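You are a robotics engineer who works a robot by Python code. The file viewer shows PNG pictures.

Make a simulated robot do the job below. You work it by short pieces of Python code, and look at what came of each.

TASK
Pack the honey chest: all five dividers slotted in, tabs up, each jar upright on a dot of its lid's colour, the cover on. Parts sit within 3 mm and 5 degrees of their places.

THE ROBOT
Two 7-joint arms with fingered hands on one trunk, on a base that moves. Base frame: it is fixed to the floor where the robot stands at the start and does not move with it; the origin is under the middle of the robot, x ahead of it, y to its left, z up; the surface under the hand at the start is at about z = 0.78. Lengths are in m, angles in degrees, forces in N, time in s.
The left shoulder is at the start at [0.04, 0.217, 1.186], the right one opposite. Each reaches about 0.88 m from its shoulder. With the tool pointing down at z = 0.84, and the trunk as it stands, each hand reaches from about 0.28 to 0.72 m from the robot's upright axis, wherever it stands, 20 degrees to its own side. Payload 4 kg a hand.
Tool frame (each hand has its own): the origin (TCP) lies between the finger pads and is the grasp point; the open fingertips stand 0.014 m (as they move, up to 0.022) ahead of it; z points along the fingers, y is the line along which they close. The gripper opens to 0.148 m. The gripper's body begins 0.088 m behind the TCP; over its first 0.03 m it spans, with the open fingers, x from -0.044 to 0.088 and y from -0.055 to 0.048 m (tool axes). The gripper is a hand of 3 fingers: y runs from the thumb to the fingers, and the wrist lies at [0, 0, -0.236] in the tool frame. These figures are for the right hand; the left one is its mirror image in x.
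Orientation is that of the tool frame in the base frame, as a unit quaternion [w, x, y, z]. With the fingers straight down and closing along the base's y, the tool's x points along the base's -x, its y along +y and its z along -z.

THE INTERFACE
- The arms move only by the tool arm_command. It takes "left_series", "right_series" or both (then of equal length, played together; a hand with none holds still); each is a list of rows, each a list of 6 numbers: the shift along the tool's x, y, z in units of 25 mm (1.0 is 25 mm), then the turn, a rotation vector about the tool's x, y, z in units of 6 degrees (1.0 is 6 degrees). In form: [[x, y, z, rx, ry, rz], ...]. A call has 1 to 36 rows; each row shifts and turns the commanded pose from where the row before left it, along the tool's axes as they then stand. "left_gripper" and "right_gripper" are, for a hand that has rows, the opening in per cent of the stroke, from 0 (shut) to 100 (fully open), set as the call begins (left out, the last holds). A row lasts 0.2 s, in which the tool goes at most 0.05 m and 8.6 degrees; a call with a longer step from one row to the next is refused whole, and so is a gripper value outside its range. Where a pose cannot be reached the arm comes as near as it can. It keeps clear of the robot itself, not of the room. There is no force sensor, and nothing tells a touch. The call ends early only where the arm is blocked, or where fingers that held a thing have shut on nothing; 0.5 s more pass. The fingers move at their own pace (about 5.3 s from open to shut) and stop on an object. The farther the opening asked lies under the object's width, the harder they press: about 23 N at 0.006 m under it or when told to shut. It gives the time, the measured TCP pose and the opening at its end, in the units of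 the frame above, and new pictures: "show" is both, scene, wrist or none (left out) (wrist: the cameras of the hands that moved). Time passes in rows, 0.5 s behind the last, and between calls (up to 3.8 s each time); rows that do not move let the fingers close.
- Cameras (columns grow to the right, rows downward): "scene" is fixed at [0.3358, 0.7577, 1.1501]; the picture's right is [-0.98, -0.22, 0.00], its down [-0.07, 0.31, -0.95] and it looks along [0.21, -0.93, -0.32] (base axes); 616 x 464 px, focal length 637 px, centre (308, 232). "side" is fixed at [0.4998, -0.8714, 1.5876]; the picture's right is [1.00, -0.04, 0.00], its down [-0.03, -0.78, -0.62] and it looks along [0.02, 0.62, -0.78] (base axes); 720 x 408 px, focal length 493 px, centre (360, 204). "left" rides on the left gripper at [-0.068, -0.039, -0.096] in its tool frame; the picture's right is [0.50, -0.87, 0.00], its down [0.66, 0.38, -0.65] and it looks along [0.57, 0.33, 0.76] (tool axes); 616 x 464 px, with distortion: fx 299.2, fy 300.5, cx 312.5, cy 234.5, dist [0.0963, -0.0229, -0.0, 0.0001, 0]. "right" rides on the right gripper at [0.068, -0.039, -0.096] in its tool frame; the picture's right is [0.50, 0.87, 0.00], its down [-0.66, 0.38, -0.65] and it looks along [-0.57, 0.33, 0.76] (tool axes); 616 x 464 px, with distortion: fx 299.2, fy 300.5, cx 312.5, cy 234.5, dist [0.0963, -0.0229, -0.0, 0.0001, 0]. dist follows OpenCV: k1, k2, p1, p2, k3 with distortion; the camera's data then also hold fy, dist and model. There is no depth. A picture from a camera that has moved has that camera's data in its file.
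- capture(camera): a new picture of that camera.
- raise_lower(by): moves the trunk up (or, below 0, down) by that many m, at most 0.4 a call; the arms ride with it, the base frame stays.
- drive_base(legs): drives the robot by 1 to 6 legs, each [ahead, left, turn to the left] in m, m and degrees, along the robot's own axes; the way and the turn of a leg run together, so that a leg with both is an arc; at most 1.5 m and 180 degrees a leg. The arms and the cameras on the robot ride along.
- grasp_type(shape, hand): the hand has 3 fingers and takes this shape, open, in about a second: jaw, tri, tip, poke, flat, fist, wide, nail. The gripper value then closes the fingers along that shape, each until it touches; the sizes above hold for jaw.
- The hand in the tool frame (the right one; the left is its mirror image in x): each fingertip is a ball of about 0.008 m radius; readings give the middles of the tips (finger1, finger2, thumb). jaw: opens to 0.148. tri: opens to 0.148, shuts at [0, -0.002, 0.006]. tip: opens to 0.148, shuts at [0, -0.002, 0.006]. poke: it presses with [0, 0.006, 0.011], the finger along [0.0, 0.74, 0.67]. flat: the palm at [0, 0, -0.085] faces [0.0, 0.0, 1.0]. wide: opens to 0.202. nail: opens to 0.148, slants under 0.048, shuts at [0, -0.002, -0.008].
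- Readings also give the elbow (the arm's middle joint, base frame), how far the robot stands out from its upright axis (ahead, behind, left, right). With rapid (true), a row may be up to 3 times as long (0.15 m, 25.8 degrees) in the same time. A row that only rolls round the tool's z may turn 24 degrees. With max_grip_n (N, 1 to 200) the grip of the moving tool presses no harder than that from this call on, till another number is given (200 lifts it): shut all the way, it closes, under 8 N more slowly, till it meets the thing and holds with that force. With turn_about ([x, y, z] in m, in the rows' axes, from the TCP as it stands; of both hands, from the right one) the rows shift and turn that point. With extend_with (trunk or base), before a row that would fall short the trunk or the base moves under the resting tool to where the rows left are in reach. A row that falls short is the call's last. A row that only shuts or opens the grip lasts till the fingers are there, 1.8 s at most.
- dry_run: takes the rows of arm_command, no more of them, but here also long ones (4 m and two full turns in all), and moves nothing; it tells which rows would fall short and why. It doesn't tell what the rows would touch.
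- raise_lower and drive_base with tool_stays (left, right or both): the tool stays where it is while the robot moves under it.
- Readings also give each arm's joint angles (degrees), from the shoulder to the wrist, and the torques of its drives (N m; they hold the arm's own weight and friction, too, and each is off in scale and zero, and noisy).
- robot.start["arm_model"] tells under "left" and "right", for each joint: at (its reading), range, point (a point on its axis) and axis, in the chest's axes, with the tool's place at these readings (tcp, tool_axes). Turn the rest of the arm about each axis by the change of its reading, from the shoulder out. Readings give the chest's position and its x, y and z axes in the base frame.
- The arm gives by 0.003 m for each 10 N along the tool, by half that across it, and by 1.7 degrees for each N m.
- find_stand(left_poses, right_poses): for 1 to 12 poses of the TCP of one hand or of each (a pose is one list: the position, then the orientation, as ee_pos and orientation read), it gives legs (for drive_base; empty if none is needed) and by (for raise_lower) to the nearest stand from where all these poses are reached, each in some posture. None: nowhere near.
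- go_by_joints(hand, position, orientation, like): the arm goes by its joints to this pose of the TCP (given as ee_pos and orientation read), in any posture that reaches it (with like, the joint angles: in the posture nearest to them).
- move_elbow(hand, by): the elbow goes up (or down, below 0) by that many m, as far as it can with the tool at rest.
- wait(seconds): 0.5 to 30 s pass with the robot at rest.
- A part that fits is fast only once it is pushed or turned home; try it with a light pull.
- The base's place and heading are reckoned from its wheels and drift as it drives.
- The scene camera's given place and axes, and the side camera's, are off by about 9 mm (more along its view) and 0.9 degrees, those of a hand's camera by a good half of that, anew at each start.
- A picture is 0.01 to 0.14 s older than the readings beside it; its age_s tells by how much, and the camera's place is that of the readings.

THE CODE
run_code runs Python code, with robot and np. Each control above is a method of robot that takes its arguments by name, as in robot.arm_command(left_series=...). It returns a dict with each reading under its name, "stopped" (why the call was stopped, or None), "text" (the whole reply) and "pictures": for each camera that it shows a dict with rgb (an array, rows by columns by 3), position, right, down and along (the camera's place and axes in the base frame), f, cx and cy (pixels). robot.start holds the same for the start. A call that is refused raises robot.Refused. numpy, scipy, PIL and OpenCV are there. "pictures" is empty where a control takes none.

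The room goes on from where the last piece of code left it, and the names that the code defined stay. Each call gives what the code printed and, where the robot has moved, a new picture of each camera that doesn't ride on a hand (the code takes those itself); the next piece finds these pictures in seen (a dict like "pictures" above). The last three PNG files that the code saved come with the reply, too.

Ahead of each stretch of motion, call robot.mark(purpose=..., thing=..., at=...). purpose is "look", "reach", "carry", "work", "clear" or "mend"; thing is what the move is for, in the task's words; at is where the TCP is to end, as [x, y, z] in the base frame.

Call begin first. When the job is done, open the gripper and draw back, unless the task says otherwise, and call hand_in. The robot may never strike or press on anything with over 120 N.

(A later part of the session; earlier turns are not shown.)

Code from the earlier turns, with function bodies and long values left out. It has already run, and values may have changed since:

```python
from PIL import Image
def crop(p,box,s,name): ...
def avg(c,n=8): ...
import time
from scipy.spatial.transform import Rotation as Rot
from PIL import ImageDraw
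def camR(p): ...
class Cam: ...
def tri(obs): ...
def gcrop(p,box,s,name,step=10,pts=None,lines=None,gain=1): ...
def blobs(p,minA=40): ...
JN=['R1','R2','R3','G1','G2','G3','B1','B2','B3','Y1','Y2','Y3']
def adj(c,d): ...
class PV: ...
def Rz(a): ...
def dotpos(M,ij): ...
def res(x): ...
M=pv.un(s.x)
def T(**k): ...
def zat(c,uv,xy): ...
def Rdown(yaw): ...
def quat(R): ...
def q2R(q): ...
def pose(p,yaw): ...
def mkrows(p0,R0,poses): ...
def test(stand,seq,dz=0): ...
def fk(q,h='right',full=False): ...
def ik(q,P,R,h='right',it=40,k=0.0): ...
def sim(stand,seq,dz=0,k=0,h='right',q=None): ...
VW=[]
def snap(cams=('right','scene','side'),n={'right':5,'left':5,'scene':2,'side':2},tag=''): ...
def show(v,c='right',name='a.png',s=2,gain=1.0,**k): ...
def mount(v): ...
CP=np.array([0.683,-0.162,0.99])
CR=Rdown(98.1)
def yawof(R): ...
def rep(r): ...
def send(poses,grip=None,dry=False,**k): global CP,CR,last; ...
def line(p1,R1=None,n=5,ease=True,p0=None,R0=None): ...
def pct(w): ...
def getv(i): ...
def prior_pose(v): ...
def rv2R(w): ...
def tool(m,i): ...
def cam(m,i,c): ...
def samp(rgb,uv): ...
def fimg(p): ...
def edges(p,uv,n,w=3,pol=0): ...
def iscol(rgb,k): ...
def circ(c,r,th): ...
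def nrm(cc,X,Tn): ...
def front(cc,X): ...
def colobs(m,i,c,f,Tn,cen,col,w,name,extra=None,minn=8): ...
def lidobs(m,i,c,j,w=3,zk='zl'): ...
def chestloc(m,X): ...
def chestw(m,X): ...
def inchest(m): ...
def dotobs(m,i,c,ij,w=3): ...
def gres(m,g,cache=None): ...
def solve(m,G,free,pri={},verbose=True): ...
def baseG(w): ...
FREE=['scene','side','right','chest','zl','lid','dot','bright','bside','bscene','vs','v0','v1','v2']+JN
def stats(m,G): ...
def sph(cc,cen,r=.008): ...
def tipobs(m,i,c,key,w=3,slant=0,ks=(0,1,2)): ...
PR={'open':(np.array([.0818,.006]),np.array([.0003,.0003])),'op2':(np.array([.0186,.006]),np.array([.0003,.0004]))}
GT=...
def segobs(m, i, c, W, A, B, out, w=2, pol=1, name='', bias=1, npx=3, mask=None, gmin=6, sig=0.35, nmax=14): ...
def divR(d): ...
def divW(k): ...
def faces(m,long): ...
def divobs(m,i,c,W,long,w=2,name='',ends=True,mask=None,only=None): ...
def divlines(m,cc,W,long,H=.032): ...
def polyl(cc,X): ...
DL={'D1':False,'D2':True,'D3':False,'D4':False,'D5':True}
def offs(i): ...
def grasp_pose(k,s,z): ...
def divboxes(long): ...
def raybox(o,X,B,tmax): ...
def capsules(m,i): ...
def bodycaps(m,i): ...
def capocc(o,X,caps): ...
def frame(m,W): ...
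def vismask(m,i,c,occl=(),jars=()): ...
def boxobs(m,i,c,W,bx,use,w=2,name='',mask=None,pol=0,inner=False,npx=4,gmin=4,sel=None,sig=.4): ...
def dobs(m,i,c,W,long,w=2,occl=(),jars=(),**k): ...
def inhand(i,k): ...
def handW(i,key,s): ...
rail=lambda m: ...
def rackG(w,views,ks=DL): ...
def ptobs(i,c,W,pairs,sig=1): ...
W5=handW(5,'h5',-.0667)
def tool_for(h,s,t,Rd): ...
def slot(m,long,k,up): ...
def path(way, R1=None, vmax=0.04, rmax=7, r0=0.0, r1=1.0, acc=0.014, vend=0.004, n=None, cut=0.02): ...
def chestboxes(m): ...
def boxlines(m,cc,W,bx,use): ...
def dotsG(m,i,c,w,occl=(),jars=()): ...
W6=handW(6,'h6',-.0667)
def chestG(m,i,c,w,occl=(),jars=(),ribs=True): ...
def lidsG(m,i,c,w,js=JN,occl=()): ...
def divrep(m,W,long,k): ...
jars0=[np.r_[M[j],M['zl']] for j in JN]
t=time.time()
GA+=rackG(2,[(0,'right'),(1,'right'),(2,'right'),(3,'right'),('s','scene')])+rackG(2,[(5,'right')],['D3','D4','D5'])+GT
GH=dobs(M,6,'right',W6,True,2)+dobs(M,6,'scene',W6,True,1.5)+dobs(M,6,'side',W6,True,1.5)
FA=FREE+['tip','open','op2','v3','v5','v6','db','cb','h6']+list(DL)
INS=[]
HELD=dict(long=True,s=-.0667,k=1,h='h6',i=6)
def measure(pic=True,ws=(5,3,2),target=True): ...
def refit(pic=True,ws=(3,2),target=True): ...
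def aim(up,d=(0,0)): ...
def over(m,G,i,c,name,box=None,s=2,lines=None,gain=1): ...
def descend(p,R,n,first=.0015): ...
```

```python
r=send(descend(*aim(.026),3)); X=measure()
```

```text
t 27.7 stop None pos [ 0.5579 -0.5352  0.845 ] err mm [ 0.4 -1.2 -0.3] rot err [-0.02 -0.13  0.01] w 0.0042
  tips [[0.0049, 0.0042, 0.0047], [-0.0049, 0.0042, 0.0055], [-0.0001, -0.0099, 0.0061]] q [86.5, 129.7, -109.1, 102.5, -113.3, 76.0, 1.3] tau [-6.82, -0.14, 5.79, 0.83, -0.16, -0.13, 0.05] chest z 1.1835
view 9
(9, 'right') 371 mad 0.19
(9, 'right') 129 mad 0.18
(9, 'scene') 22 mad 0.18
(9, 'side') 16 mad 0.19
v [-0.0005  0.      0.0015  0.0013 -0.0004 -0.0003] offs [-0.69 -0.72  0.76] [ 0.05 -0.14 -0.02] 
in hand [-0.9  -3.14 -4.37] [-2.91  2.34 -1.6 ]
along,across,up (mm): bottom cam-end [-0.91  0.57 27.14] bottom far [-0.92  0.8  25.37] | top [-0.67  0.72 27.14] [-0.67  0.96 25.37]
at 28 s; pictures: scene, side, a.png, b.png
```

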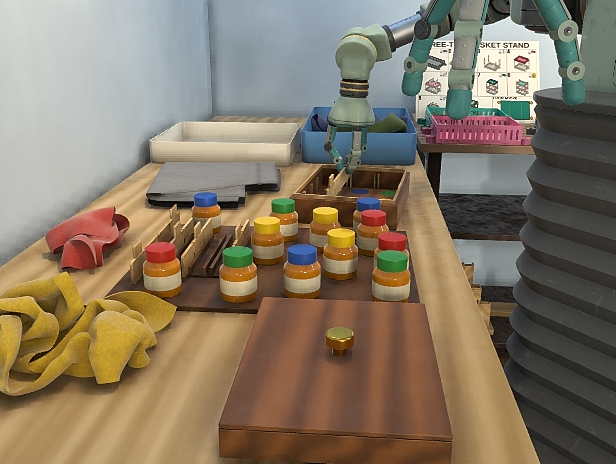

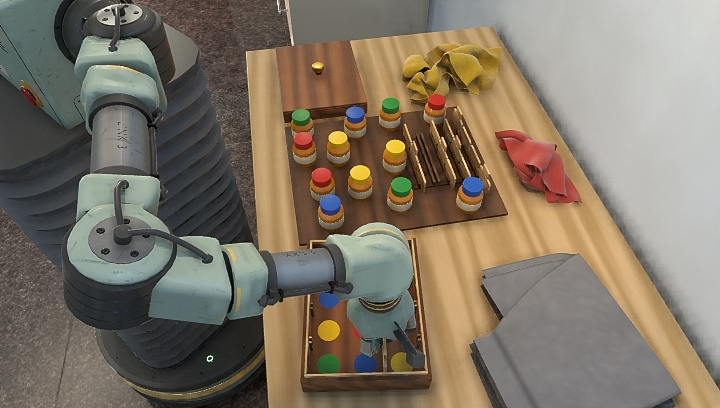

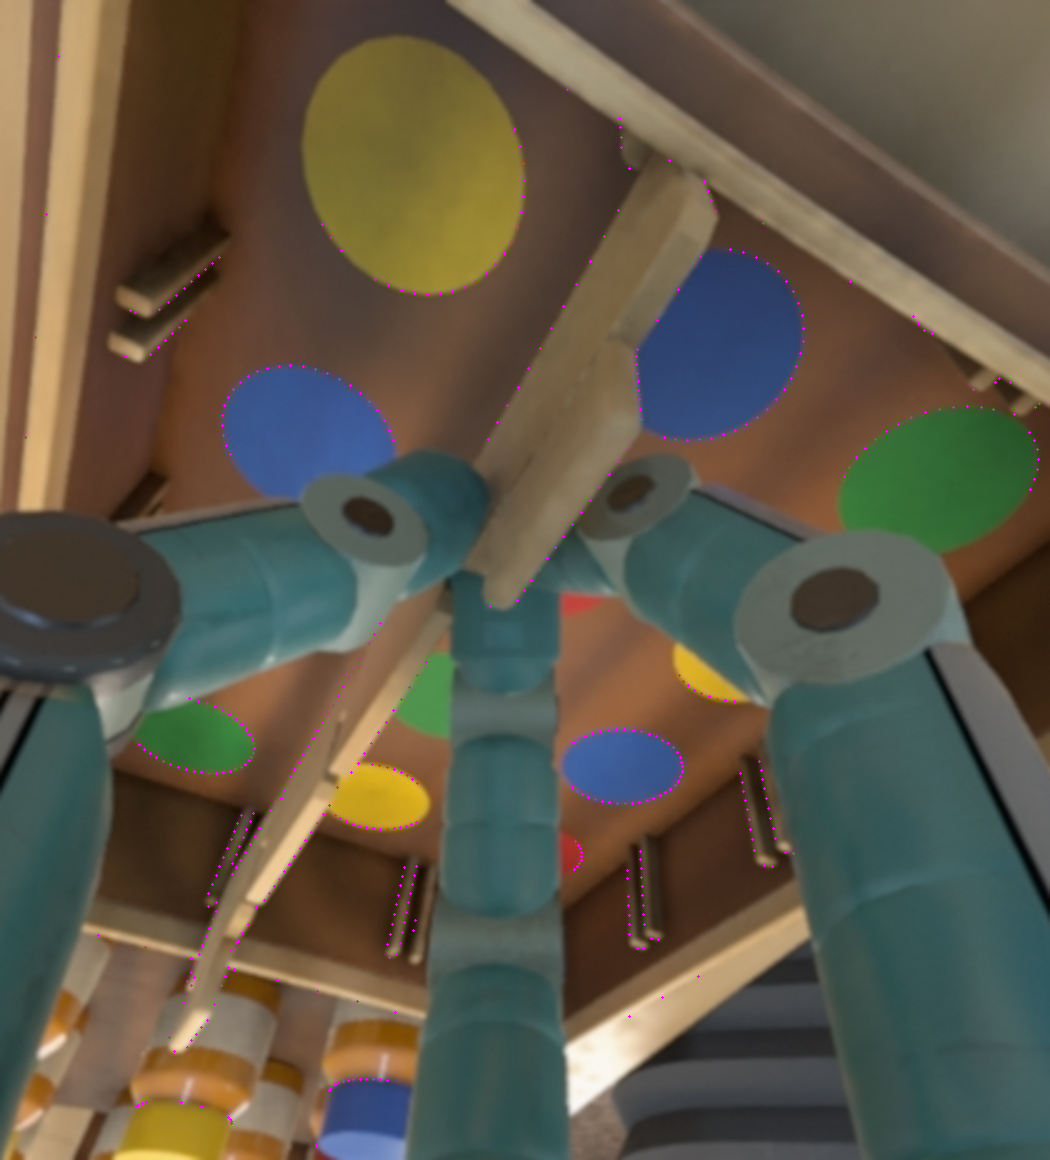

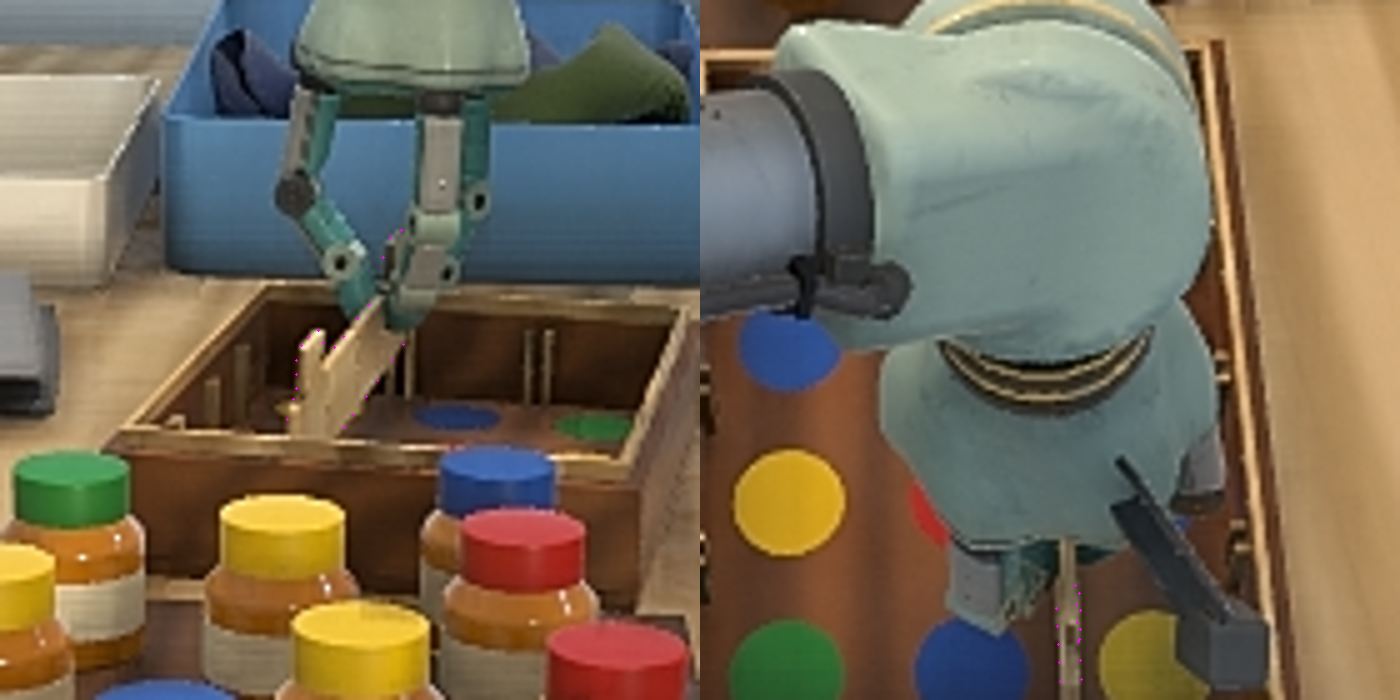

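```python
p,R=aim(.0003); R=rv2R(.5*Rot.from_matrix(R@CR.T).as_rotvec())@CR; p[:2]=CP[:2]+.6*(p[:2]-CP[:2])
r=send(descend(p,R,5)); X=measure()
```

```text
t 29.2 stop None pos [ 0.5582 -0.5329  0.8179] err mm [ 0.3  0.7 -0.9] rot err [-0.15 -0.19  0.04] w 0.0044
  tips [[0.0049, 0.0042, 0.0047], [-0.0049, 0.0042, 0.0055], [-0.0001, -0.0099, 0.0061]] q [89.1, 128.3, -114.4, 100.7, -113.8, 72.3, 2.8] tau [-6.72, -0.84, 6.1, 0.79, 0.02, -0.22, -0.06] chest z 1.1836
view 10
(10, 'right') 372 mad 0.19
(10, 'right') 120 mad 0.13
(10, 'scene') 14 mad 0.15
(10, 'side') 9 mad 0.19
v [-0.0006 -0.0004  0.0005 -0.0002 -0.0004 -0.0007] offs [-0.12 -0.02  0.83] [-0.17 -0.24 -0.01] 
in hand [-0.83 -3.08 -4.28] [-3.6   1.56 -1.7 ]
along,across,up (mm): bottom cam-end [ 0.59 -0.1  -0.05] bottom far [0.59 0.57 1.46] | top [ 0.39 -0.35 -0.06] [0.38 0.32 1.46]
at 29 s; pictures: scene, side, a.png, b.png
```

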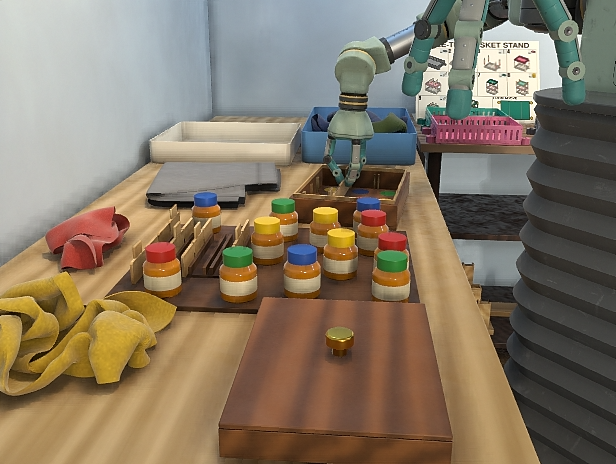

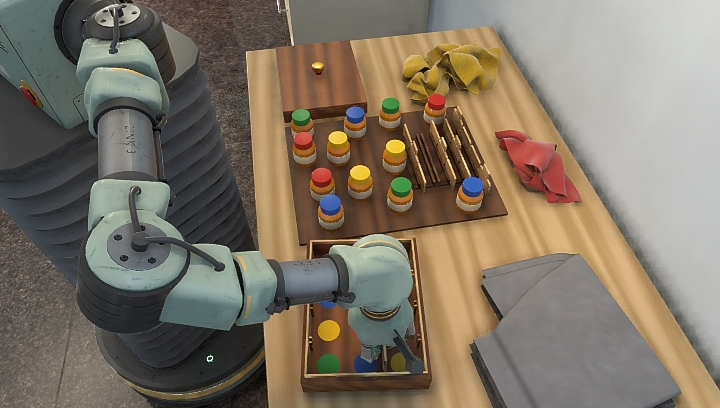

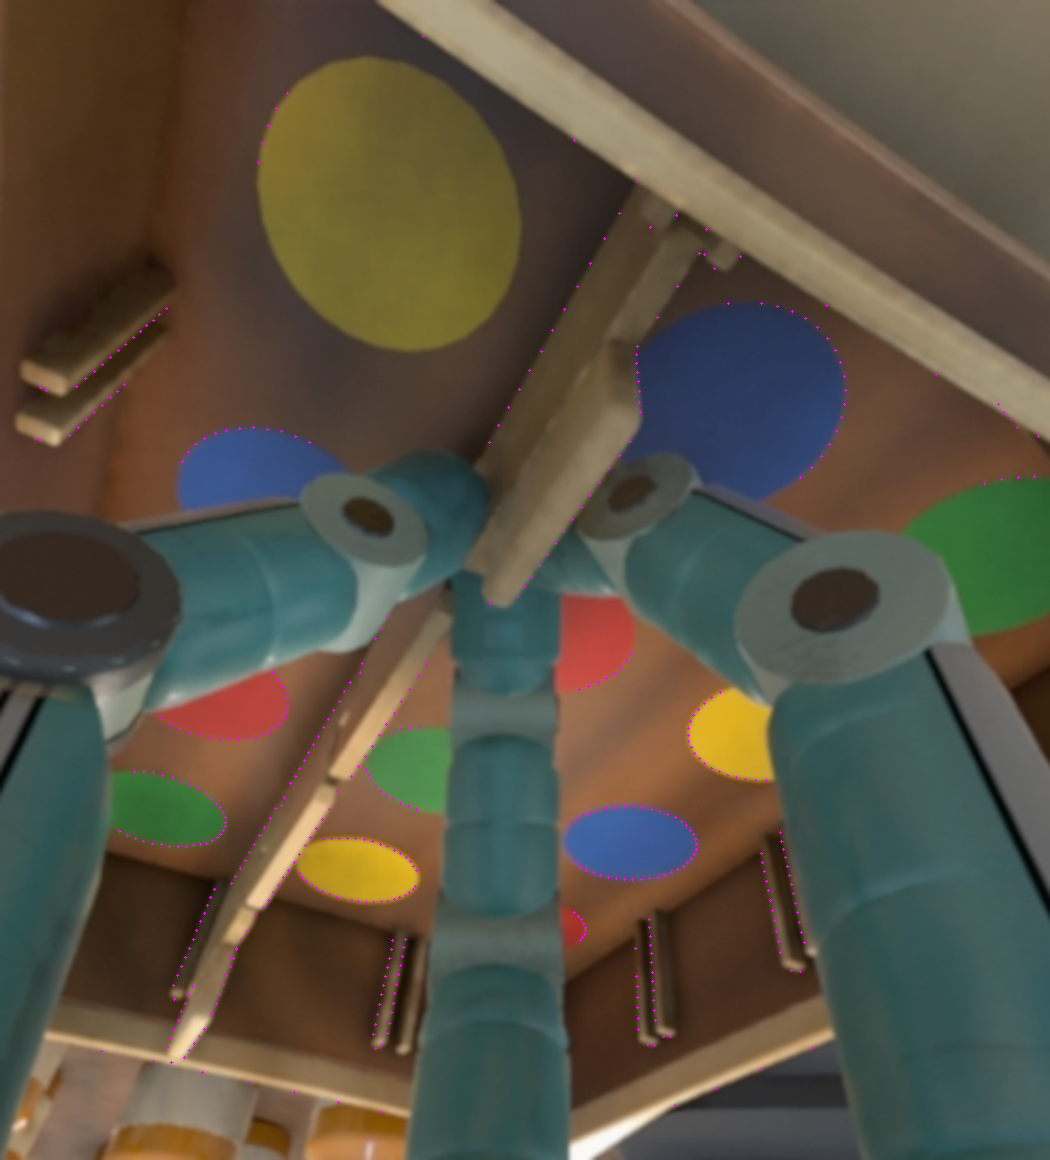

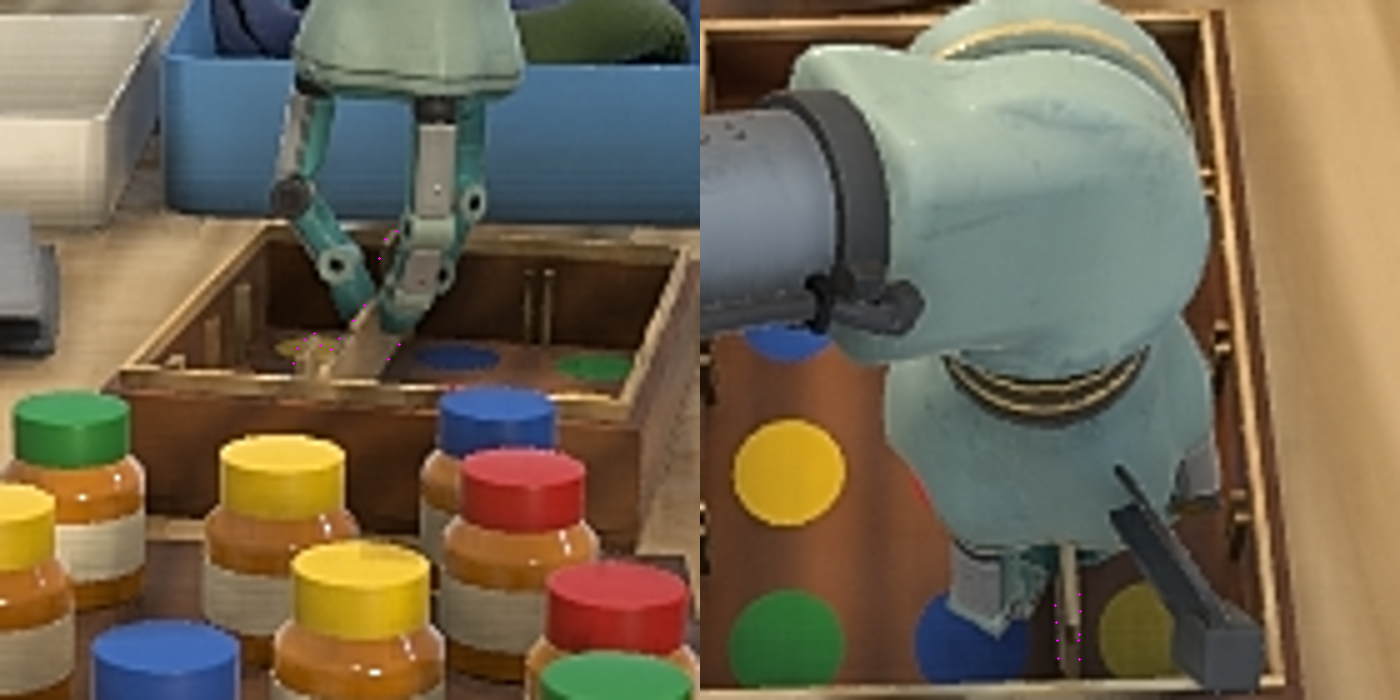

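```python
def placed(name,long,k):
    t,Rd=slot(M,long,k,0); M[name]=np.r_[t,M['chest'][3]+(np.pi/2 if long else 0),0,0]; INS.append((divW(name),divboxes(long)))
placed('L1',True,1); RACK=['D1','D3','D4','D5']
H0=np.array([0,-.0031,-.003,np.radians(-3),0,0])
def gpose(k,s,h=H0): return tool_for(h,s,M[k][:3],Rz(M[k][3]))
robot.mark(purpose='clear',thing='long divider',at=[float(x) for x in CP+[0,0,.05]])
r=send([(CP,CR)]*3+line(CP+[0,0,.05],n=4),grip=pct(.017))
v=snap(('right',)); show(v,name='b.png',s=1.5,gain=1.2)
gp,gR=gpose('D5',-.049); print(gp)
robot.mark(purpose='reach',thing='long divider',at=[float(x) for x in gp])
a=path([np.r_[CP[:2]+[.01,.02],.915],np.r_[gp[:2],.915],gp+[0,0,.025]],gR,r1=.8)
r=send(a+[(gp,gR)],dry=True)
def atrack():
    v=snap(('right',)); i=len(VW)-1; M[f'v{i}']=np.zeros(6)
    for w in (6,3,2):
        G=lidsG(M,i,'right',w)+rackG(w,[(i,'right')],RACK)
        for g in G: g['c0']=max(.6,w/4)
        solve(M,G,[f'v{i}'],verbose=False)
    stats(M,G); dp,dr=offs(i); print('v',M[f'v{i}'],'offs',(dp*1e3).round(2),np.degrees(dr).round(2)); over(M,G,i,'right','a.png',s=1.7,gain=1.2); return dp,dr
if 'every row' in r['text']:
    r=send(a); dp,dr=atrack()
```

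```text
t 31.8 stop None pos [ 0.5596 -0.5337  0.8695] err mm [ 1.7 -0.1  0.7] rot err [ 0.01 -0.35  0.13] w 0.0181
  tips [[0.0143, 0.0082, 0.0058], [-0.0134, 0.0091, 0.006], [0.001, -0.0165, 0.0058]] q [84.1, 130.1, -104.8, 103.4, -112.4, 78.5, 0.5] tau [-6.95, 0.03, 6.4, 0.51, 0.05, -0.02, -0.09] chest z 1.1842
view 11
[ 0.7776 -0.1356  0.826 ]
every row is in reach
right fingertips at the last pose, as now bent (base frame): [[0.772, -0.151, 0.819], [0.766, -0.123, 0.819], [0.794, -0.133, 0.821]]
t 36.1 stop None pos [ 0.7787 -0.1355  0.85  ] err mm [ 1.1  0.1 -1. ] rot err [-0.   -0.01 -0.1 ] w 0.0182
  tips [[0.0143, 0.0082, 0.0058], [-0.0134, 0.0091, 0.006], [0.001, -0.0165, 0.0058]] q [73.9, 64.3, -82.8, 64.7, -123.0, 93.1, 12.4] tau [13.8, 3.51, 5.38, 0.87, -0.12, -0.13, 0.01] chest z 1.1853
view 12
(12, 'right') 258 mad 0.32
v [-0.0007  0.0002  0.0006  0.0015  0.0008 -0.0017] offs [-0.46 -0.02 -0.15] [ 0.14  0.06 -0.18]
at 36 s; pictures: scene, side, b.png, a.png
```

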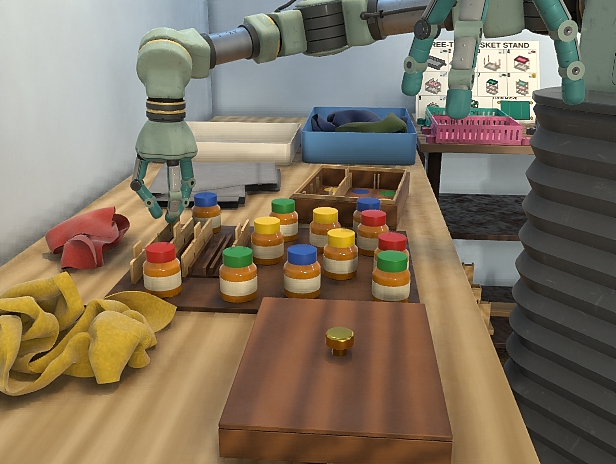

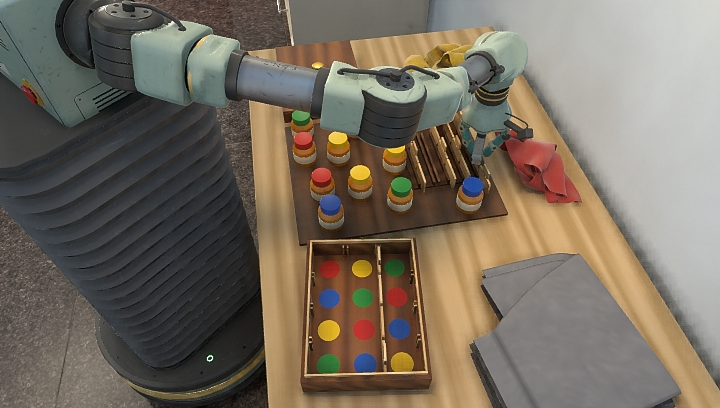

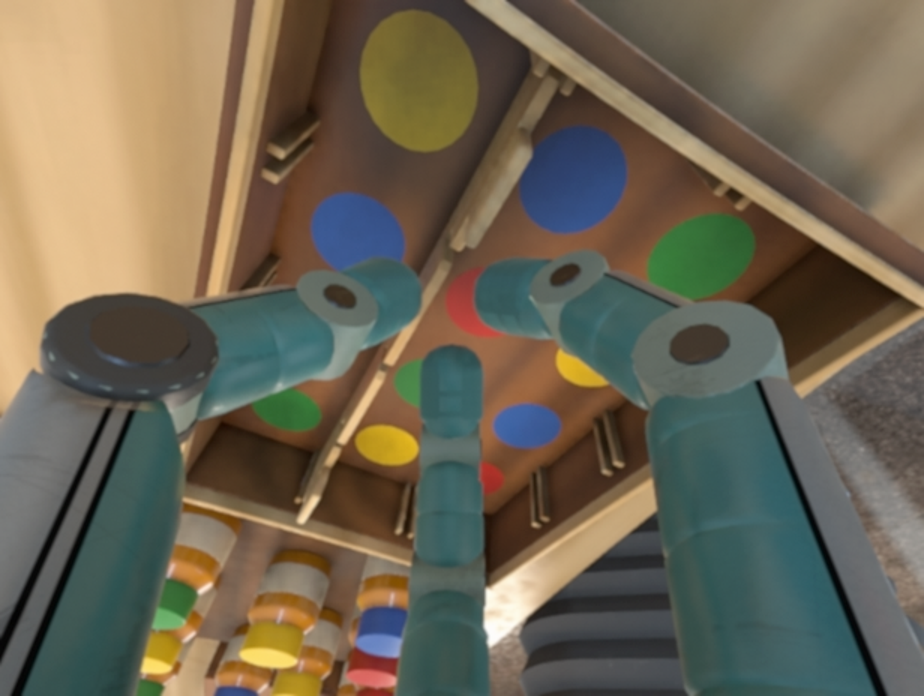

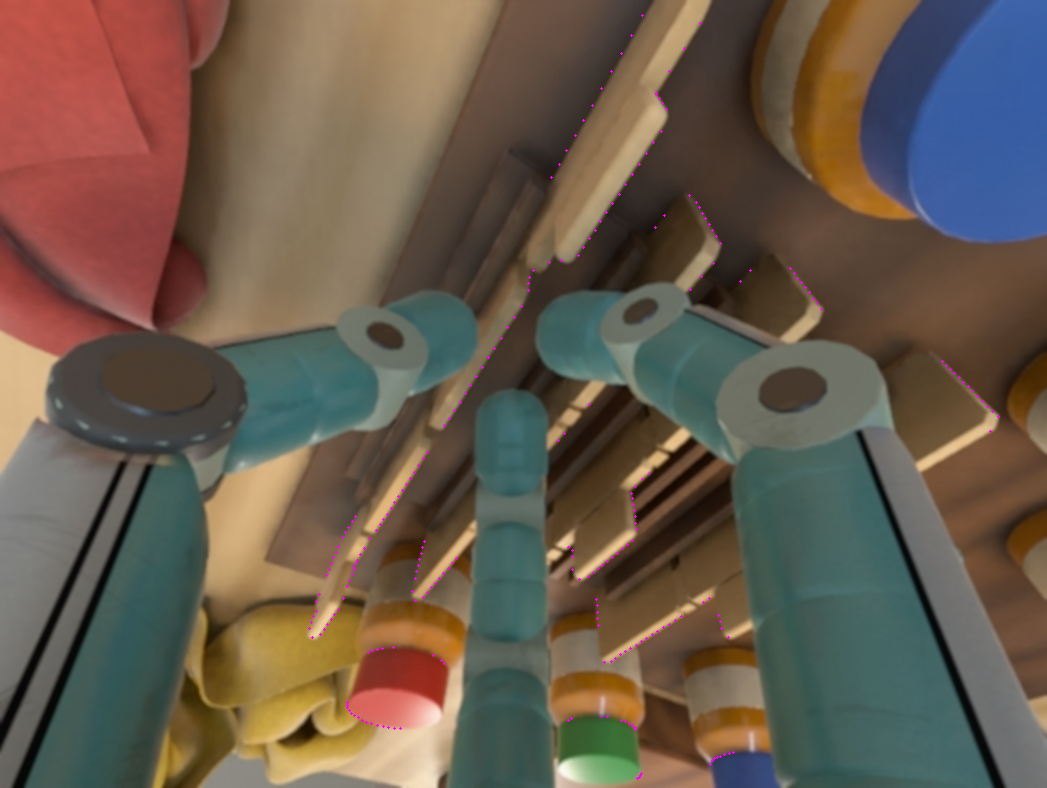

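```python
r=send(line(gp-dp,rv2R(-dr)@gR,4))
r=send([(CP,CR)]*3,grip=0,max_grip_n=20)
assert .002<r['right_width']<.008
RACK.remove('D5'); M['hg']=np.array([0,-.0031,-.004,np.radians(-3.1),np.radians(1.2),0]); HELD=dict(long=True,s=-.049,k=-1,h='hg')
tp,tR=tool_for(M['hg'],-.049,*slot(M,True,-1,.062))
robot.mark(purpose='carry',thing='long divider',at=[float(x) for x in tp-[0,0,.062]])
a=path([np.r_[CP[:2],.925],np.r_[tp[:2],.92],tp],tR,vmax=.032,acc=.008,r0=.2,r1=.7,cut=.018); print(len(a))
r=send(a,dry=True)
if 'every row' in r['text']:
    r=send(a); X=measure(ws=(8,5,3,2))
```

```text
t 37.3 stop None pos [ 0.7779 -0.1359  0.8247] err mm [-0.1 -0.3 -1.5] rot err [ 0.14  0.06 -0.28] w 0.0182
  tips [[0.0143, 0.0082, 0.0058], [-0.0134, 0.0091, 0.006], [0.001, -0.0165, 0.0058]] q [70.6, 63.2, -82.1, 62.8, -121.7, 89.4, 13.2] tau [13.73, 3.64, 5.66, 0.42, -0.04, -0.27, 0.08] chest z 1.1853
t 39.0 stop None pos [ 0.7779 -0.1358  0.8246] err mm [-0.1 -0.2 -1.6] rot err [ 0.05  0.13 -0.29] w 0.0059
  tips [[0.0055, 0.0038, 0.0036], [-0.005, 0.0041, 0.0049], [-0.001, -0.0101, 0.0048]] q [70.5, 63.2, -82.1, 62.9, -121.8, 89.4, 13.3] tau [14.44, 4.11, 5.76, 1.03, -0.08, -0.17, 0.02] chest z 1.1853
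23
every row is in reach
right fingertips at the last pose, as now bent (base frame): [[0.493, -0.522, 0.877], [0.492, -0.511, 0.877], [0.506, -0.516, 0.877]]
t 44.0 stop None pos [ 0.4943 -0.5166  0.8831] err mm [-2.  -0.3  1.4] rot err [-0.08  0.01  0.04] w 0.0055
  tips [[0.0055, 0.0038, 0.0036], [-0.005, 0.0041, 0.0049], [-0.001, -0.0101, 0.0048]] q [84.4, 139.2, -104.1, 118.5, -118.7, 81.7, 4.6] tau [-8.34, 0.11, 5.93, 0.85, -0.14, -0.26, 0.09] chest z 1.1889
view 13
(13, 'right') 357 mad 0.12
(13, 'right') 131 mad 0.16
(13, 'scene') 27 mad 0.14
(13, 'side') 31 mad 0.22
v [-0.0004  0.0008  0.0001 -0.0001  0.0009 -0.0005] offs [-2.6   0.62  2.05] [-0.06  0.08  0.02] 
in hand [ 0.04 -3.61 -5.38] [-2.25  1.04 -0.14]
along,across,up (mm): bottom cam-end [ 0.64  1.51 65.34] bottom far [ 0.64  2.17 65.72] | top [ 0.59  1.96 65.34] [ 0.58  2.62 65.72]
at 44 s; pictures: scene, side, a.png, b.png
```

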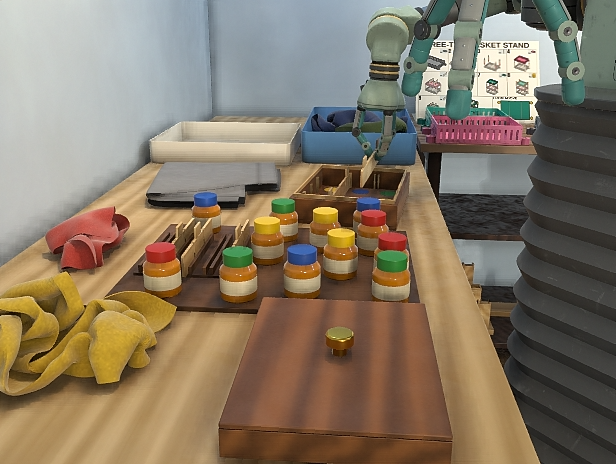

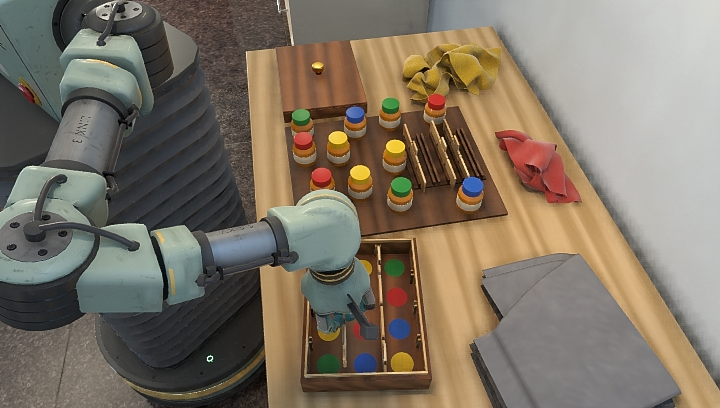

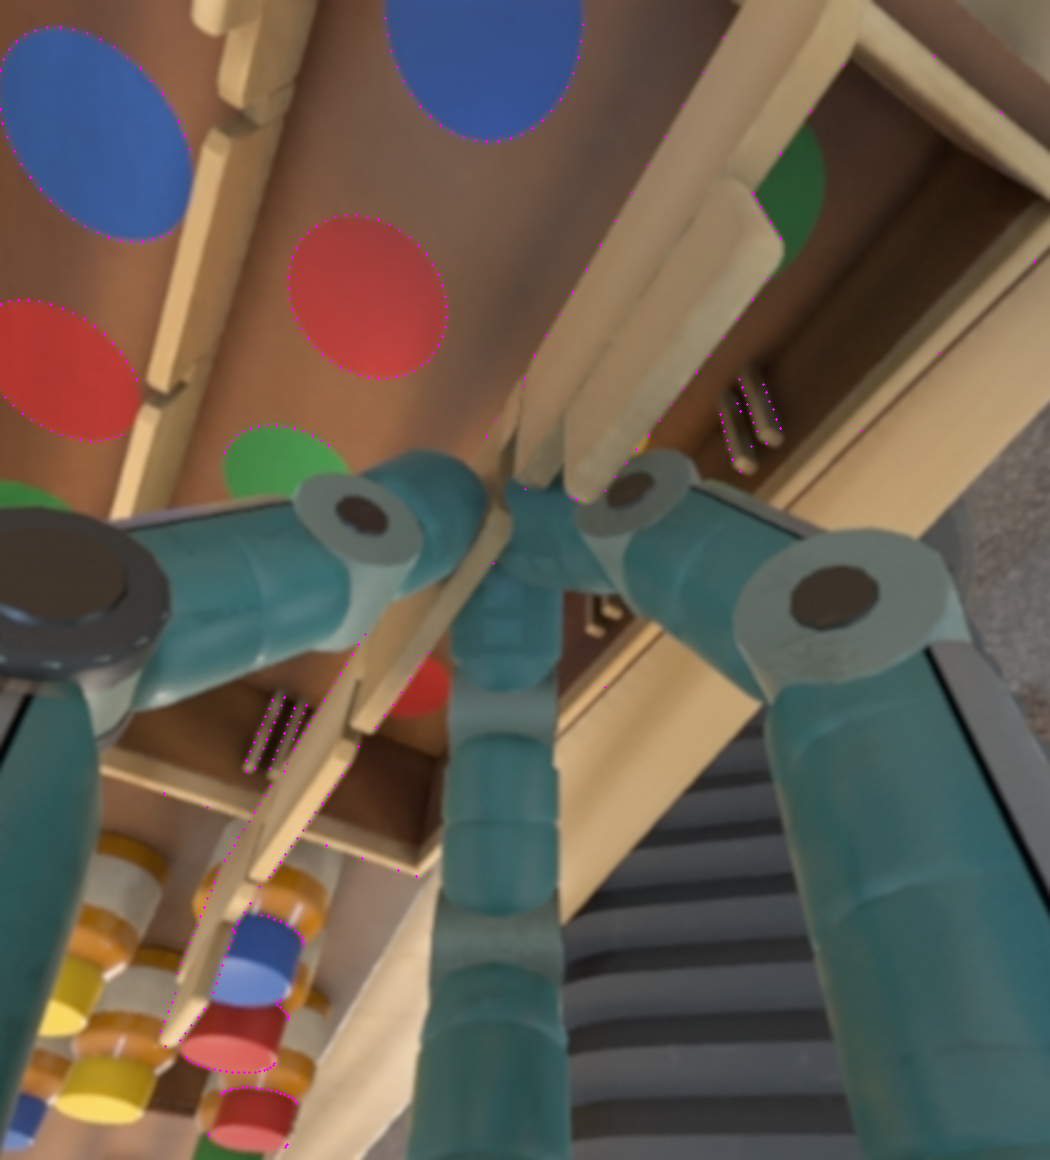

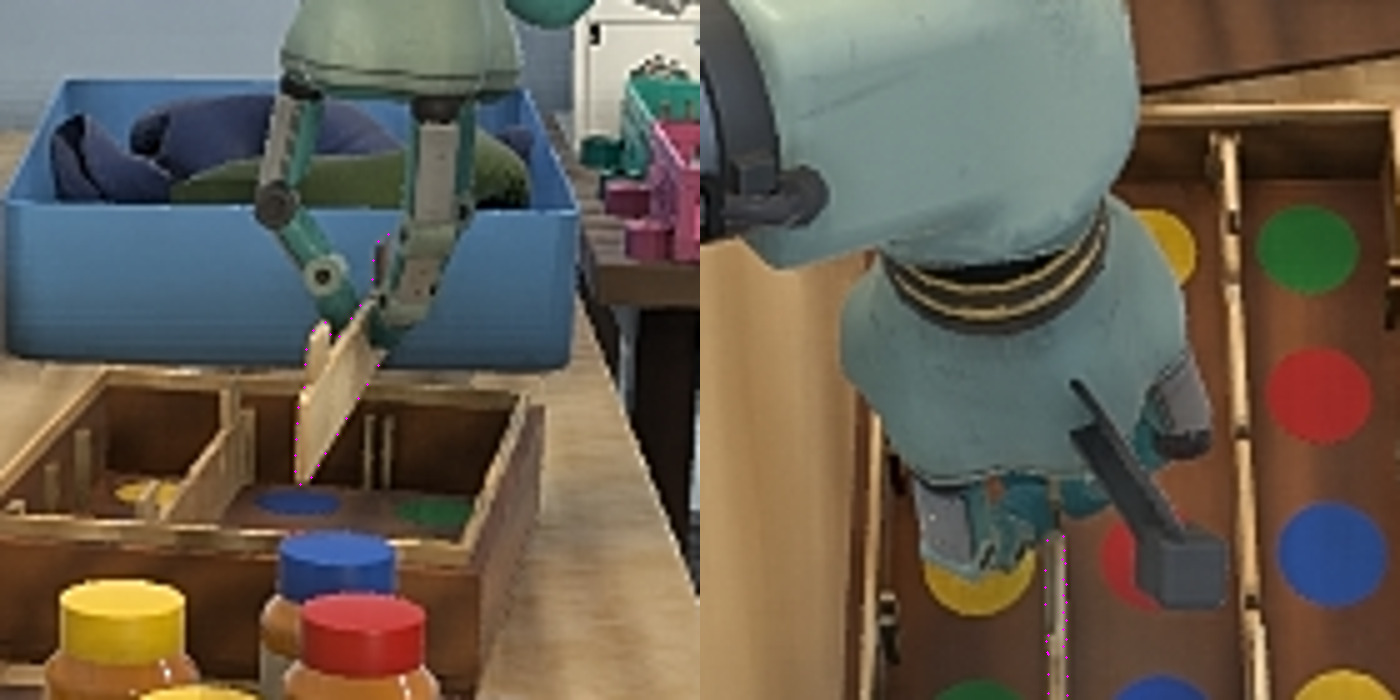

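```python
p,R=aim(.0525); dp,dr=offs(HELD['i']); p=p+.5*dp
r=send(line(p,R,3)); X=measure(pic=False)
```

```text
t 45.1 stop None pos [ 0.4963 -0.5165  0.8729] err mm [-0.8  0.   3.1] rot err [-0.15 -0.27  0.19] w 0.0055
  tips [[0.0055, 0.0038, 0.0036], [-0.005, 0.0041, 0.0049], [-0.001, -0.0101, 0.0048]] q [85.1, 138.2, -106.3, 117.2, -119.3, 80.5, 5.1] tau [-7.52, 0.84, 5.75, 0.74, -0.14, -0.23, 0.03] chest z 1.1889
view 14
(14, 'right') 358 mad 0.15
(14, 'right') 131 mad 0.16
(14, 'scene') 28 mad 0.14
(14, 'side') 39 mad 0.21
v [ 0.0001 -0.0004 -0.0006 -0.0002  0.0013 -0.0004] offs [-1.97 -0.44  2.  ] [-0.14 -0.2   0.14] 
in hand [ 0.07 -3.66 -5.51] [-2.29  1.05 -0.13]
along,across,up (mm): bottom cam-end [-0.81  0.38 53.74] bottom far [-0.81  0.83 53.37] | top [-0.76  0.52 53.73] [-0.76  0.97 53.37]
at 45 s; pictures: scene, side
```

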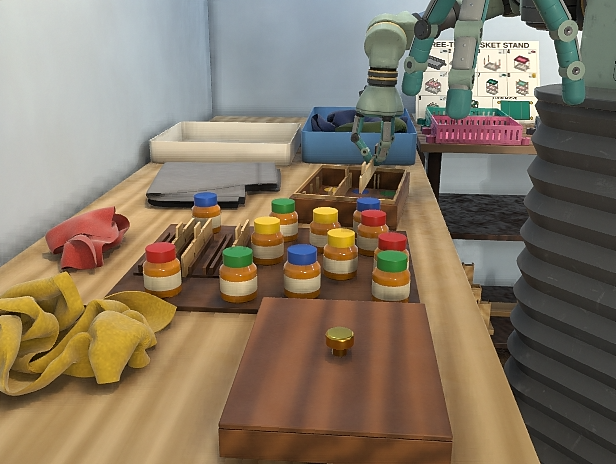

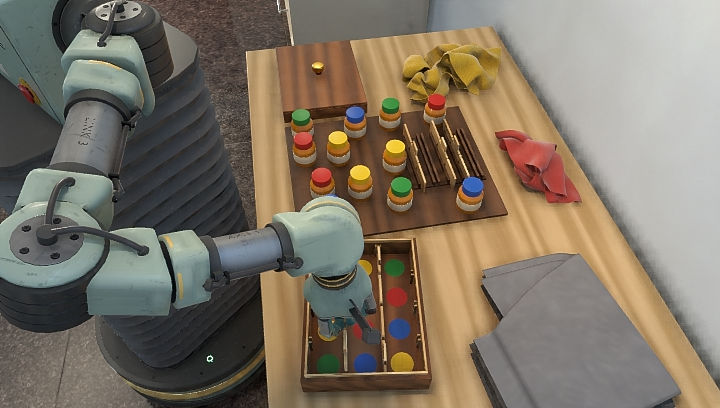

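```python
def aimg(up,g=.75):
    p,R=aim(up); R=rv2R(g*Rot.from_matrix(R@CR.T).as_rotvec())@CR; p[:2]=CP[:2]+g*(p[:2]-CP[:2]); return p,R
r=send(descend(*aimg(.038,.8),3)); X=measure()
```

```text
t 46.2 stop None pos [ 0.4968 -0.515   0.8539] err mm [-0.8  0.9 -0.3] rot err [ 0.12  0.19 -0.19] w 0.0055
  tips [[0.0055, 0.0038, 0.0036], [-0.005, 0.0041, 0.0049], [-0.001, -0.0101, 0.0048]] q [86.6, 136.9, -109.7, 115.7, -119.8, 78.9, 6.1] tau [-7.78, -0.72, 5.68, 0.85, -0.12, -0.18, 0.04] chest z 1.1889
view 15
(15, 'right') 298 mad 0.14
(15, 'right') 132 mad 0.21
(15, 'scene') 20 mad 0.12
(15, 'side') 35 mad 0.25
v [ 0.0003 -0.0003 -0.0003 -0.0002  0.0009  0.    ] offs [-1.41  0.27 -0.24] [ 0.06  0.26 -0.17] 
in hand [ 0.06 -3.62 -5.43] [-2.26  0.95 -0.14]
along,across,up (mm): bottom cam-end [ 0.69  0.14 35.28] bottom far [ 0.69 -1.03 36.51] | top [ 0.52 -0.08 35.28] [ 0.52 -1.25 36.51]
at 46 s; pictures: scene, side, a.png, b.png
```

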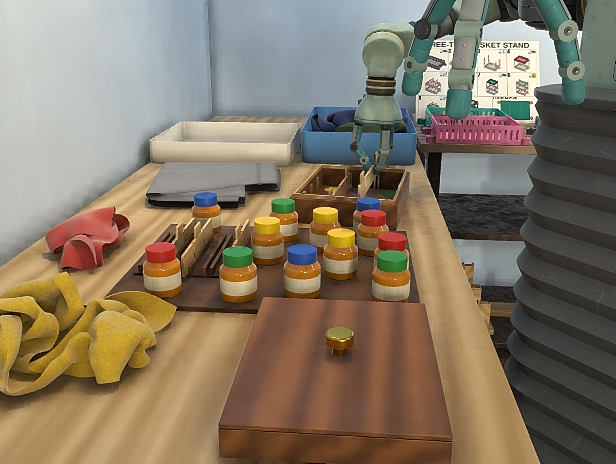

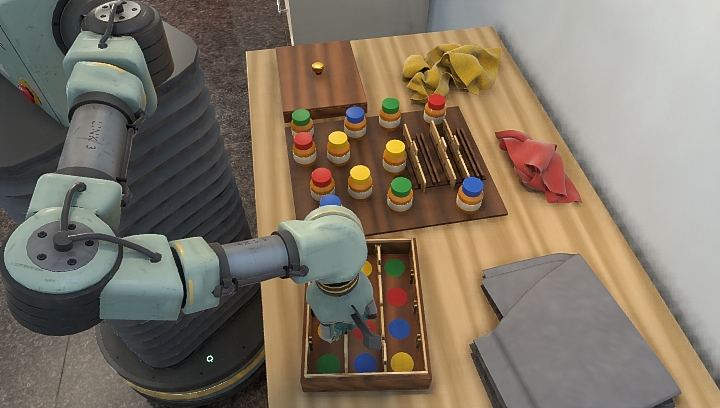

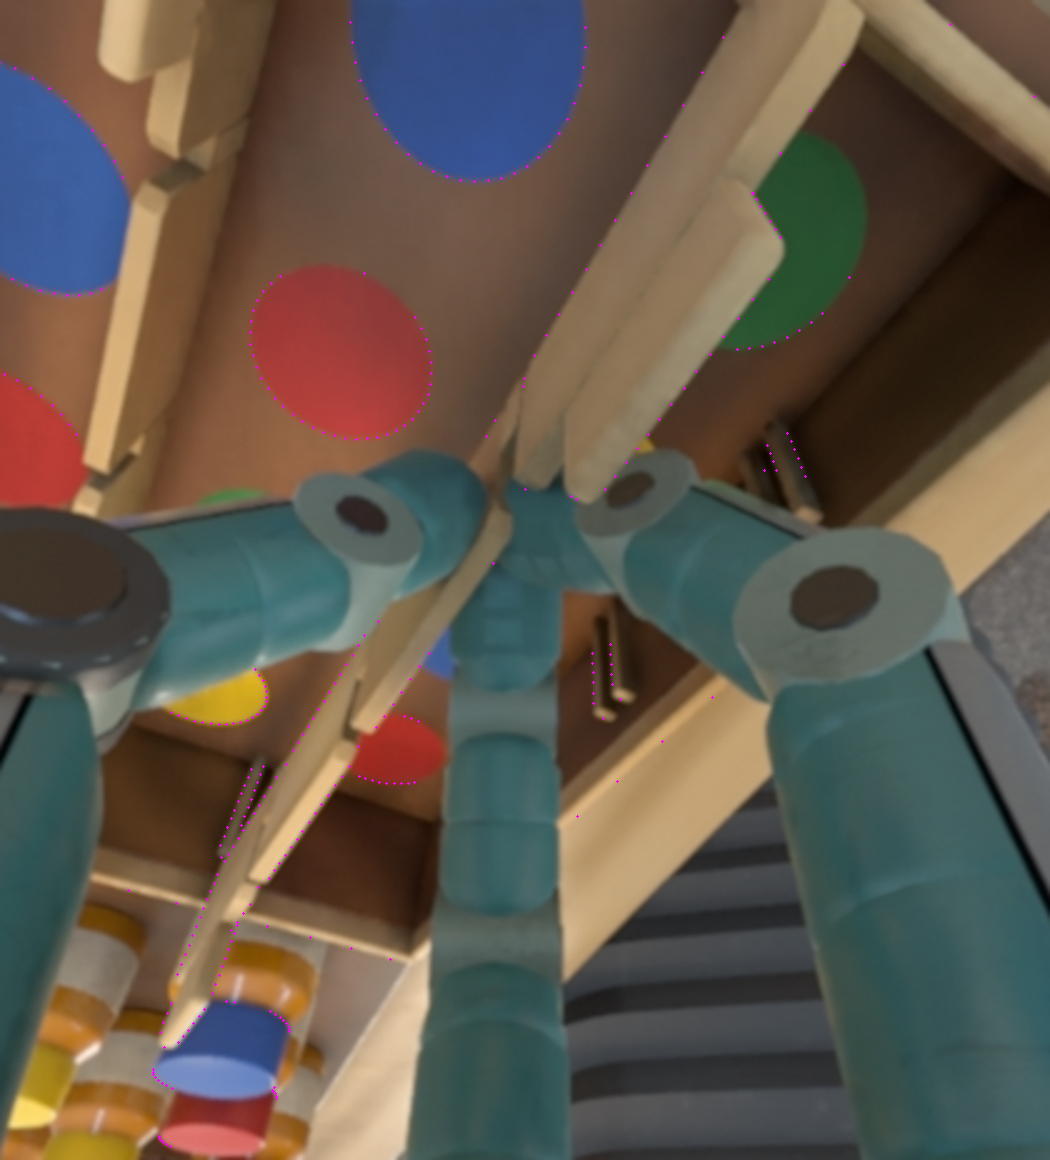

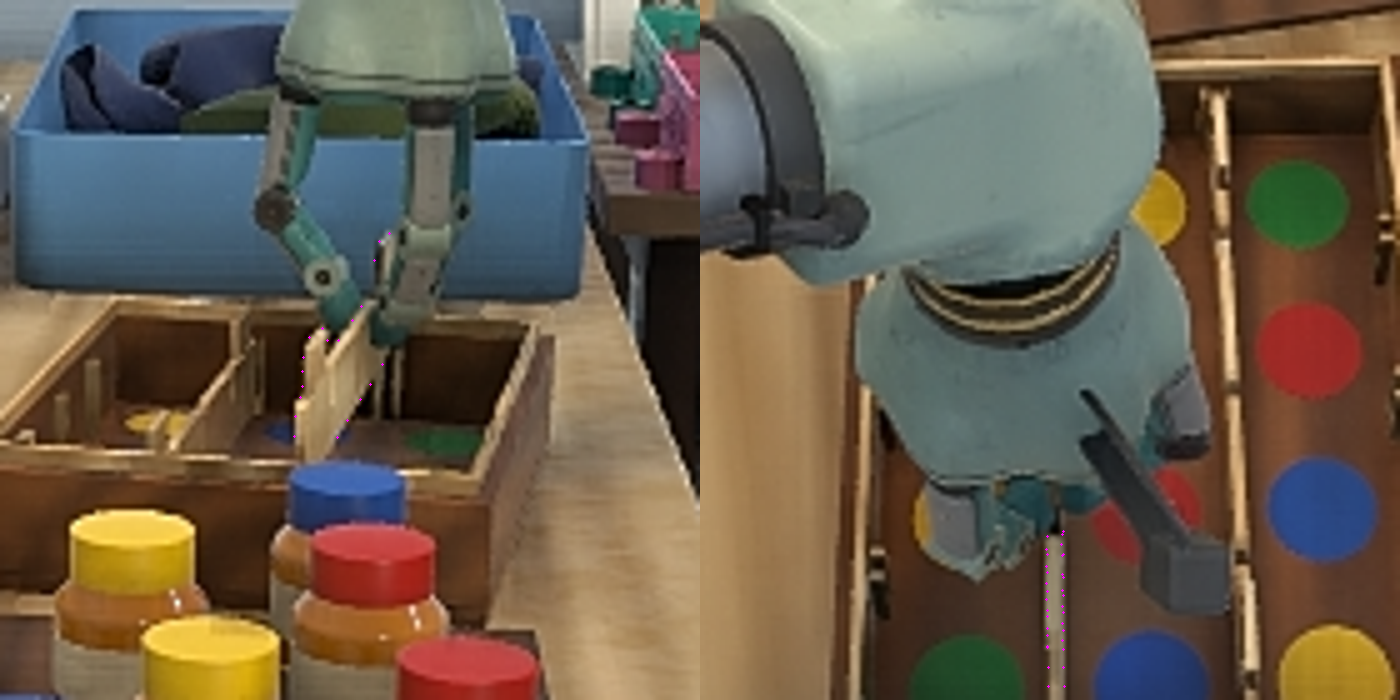

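```python
p,R=aimg(.028,.75); a=[(np.r_[p[:2],CP[2]],R)]+line(p,R,4,p0=np.r_[p[:2],CP[2]],R0=R)
r=send(a); X=measure()
```

```text
t 48.3 stop None pos [ 0.4977 -0.5149  0.8458] err mm [ 0.4  1.4 -0.7] rot err [-0.   -0.01  0.08] w 0.0055
  tips [[0.0055, 0.0038, 0.0036], [-0.005, 0.0041, 0.0049], [-0.001, -0.0101, 0.0048]] q [87.4, 137.0, -110.3, 116.0, -121.1, 78.8, 6.3] tau [-7.85, -0.65, 6.28, 0.62, -0.23, -0.56, -0.02] chest z 1.1835
view 16
(16, 'right') 244 mad 0.13
(16, 'right') 125 mad 0.21
(16, 'scene') 19 mad 0.13
(16, 'side') 35 mad 0.09
v [-0.0009 -0.0005  0.0006 -0.0008  0.0007 -0.0007] offs [-0.47  0.82  0.32] [-0.07  0.03  0.13] 
in hand [-0.02 -3.46 -5.25] [-3.15  1.24  0.07]
along,across,up (mm): bottom cam-end [ 0.58 -0.48 28.84] bottom far [ 0.58 -0.34 27.33] | top [ 0.79 -0.93 28.83] [ 0.79 -0.78 27.33]
at 48 s; pictures: scene, side, a.png, b.png
```

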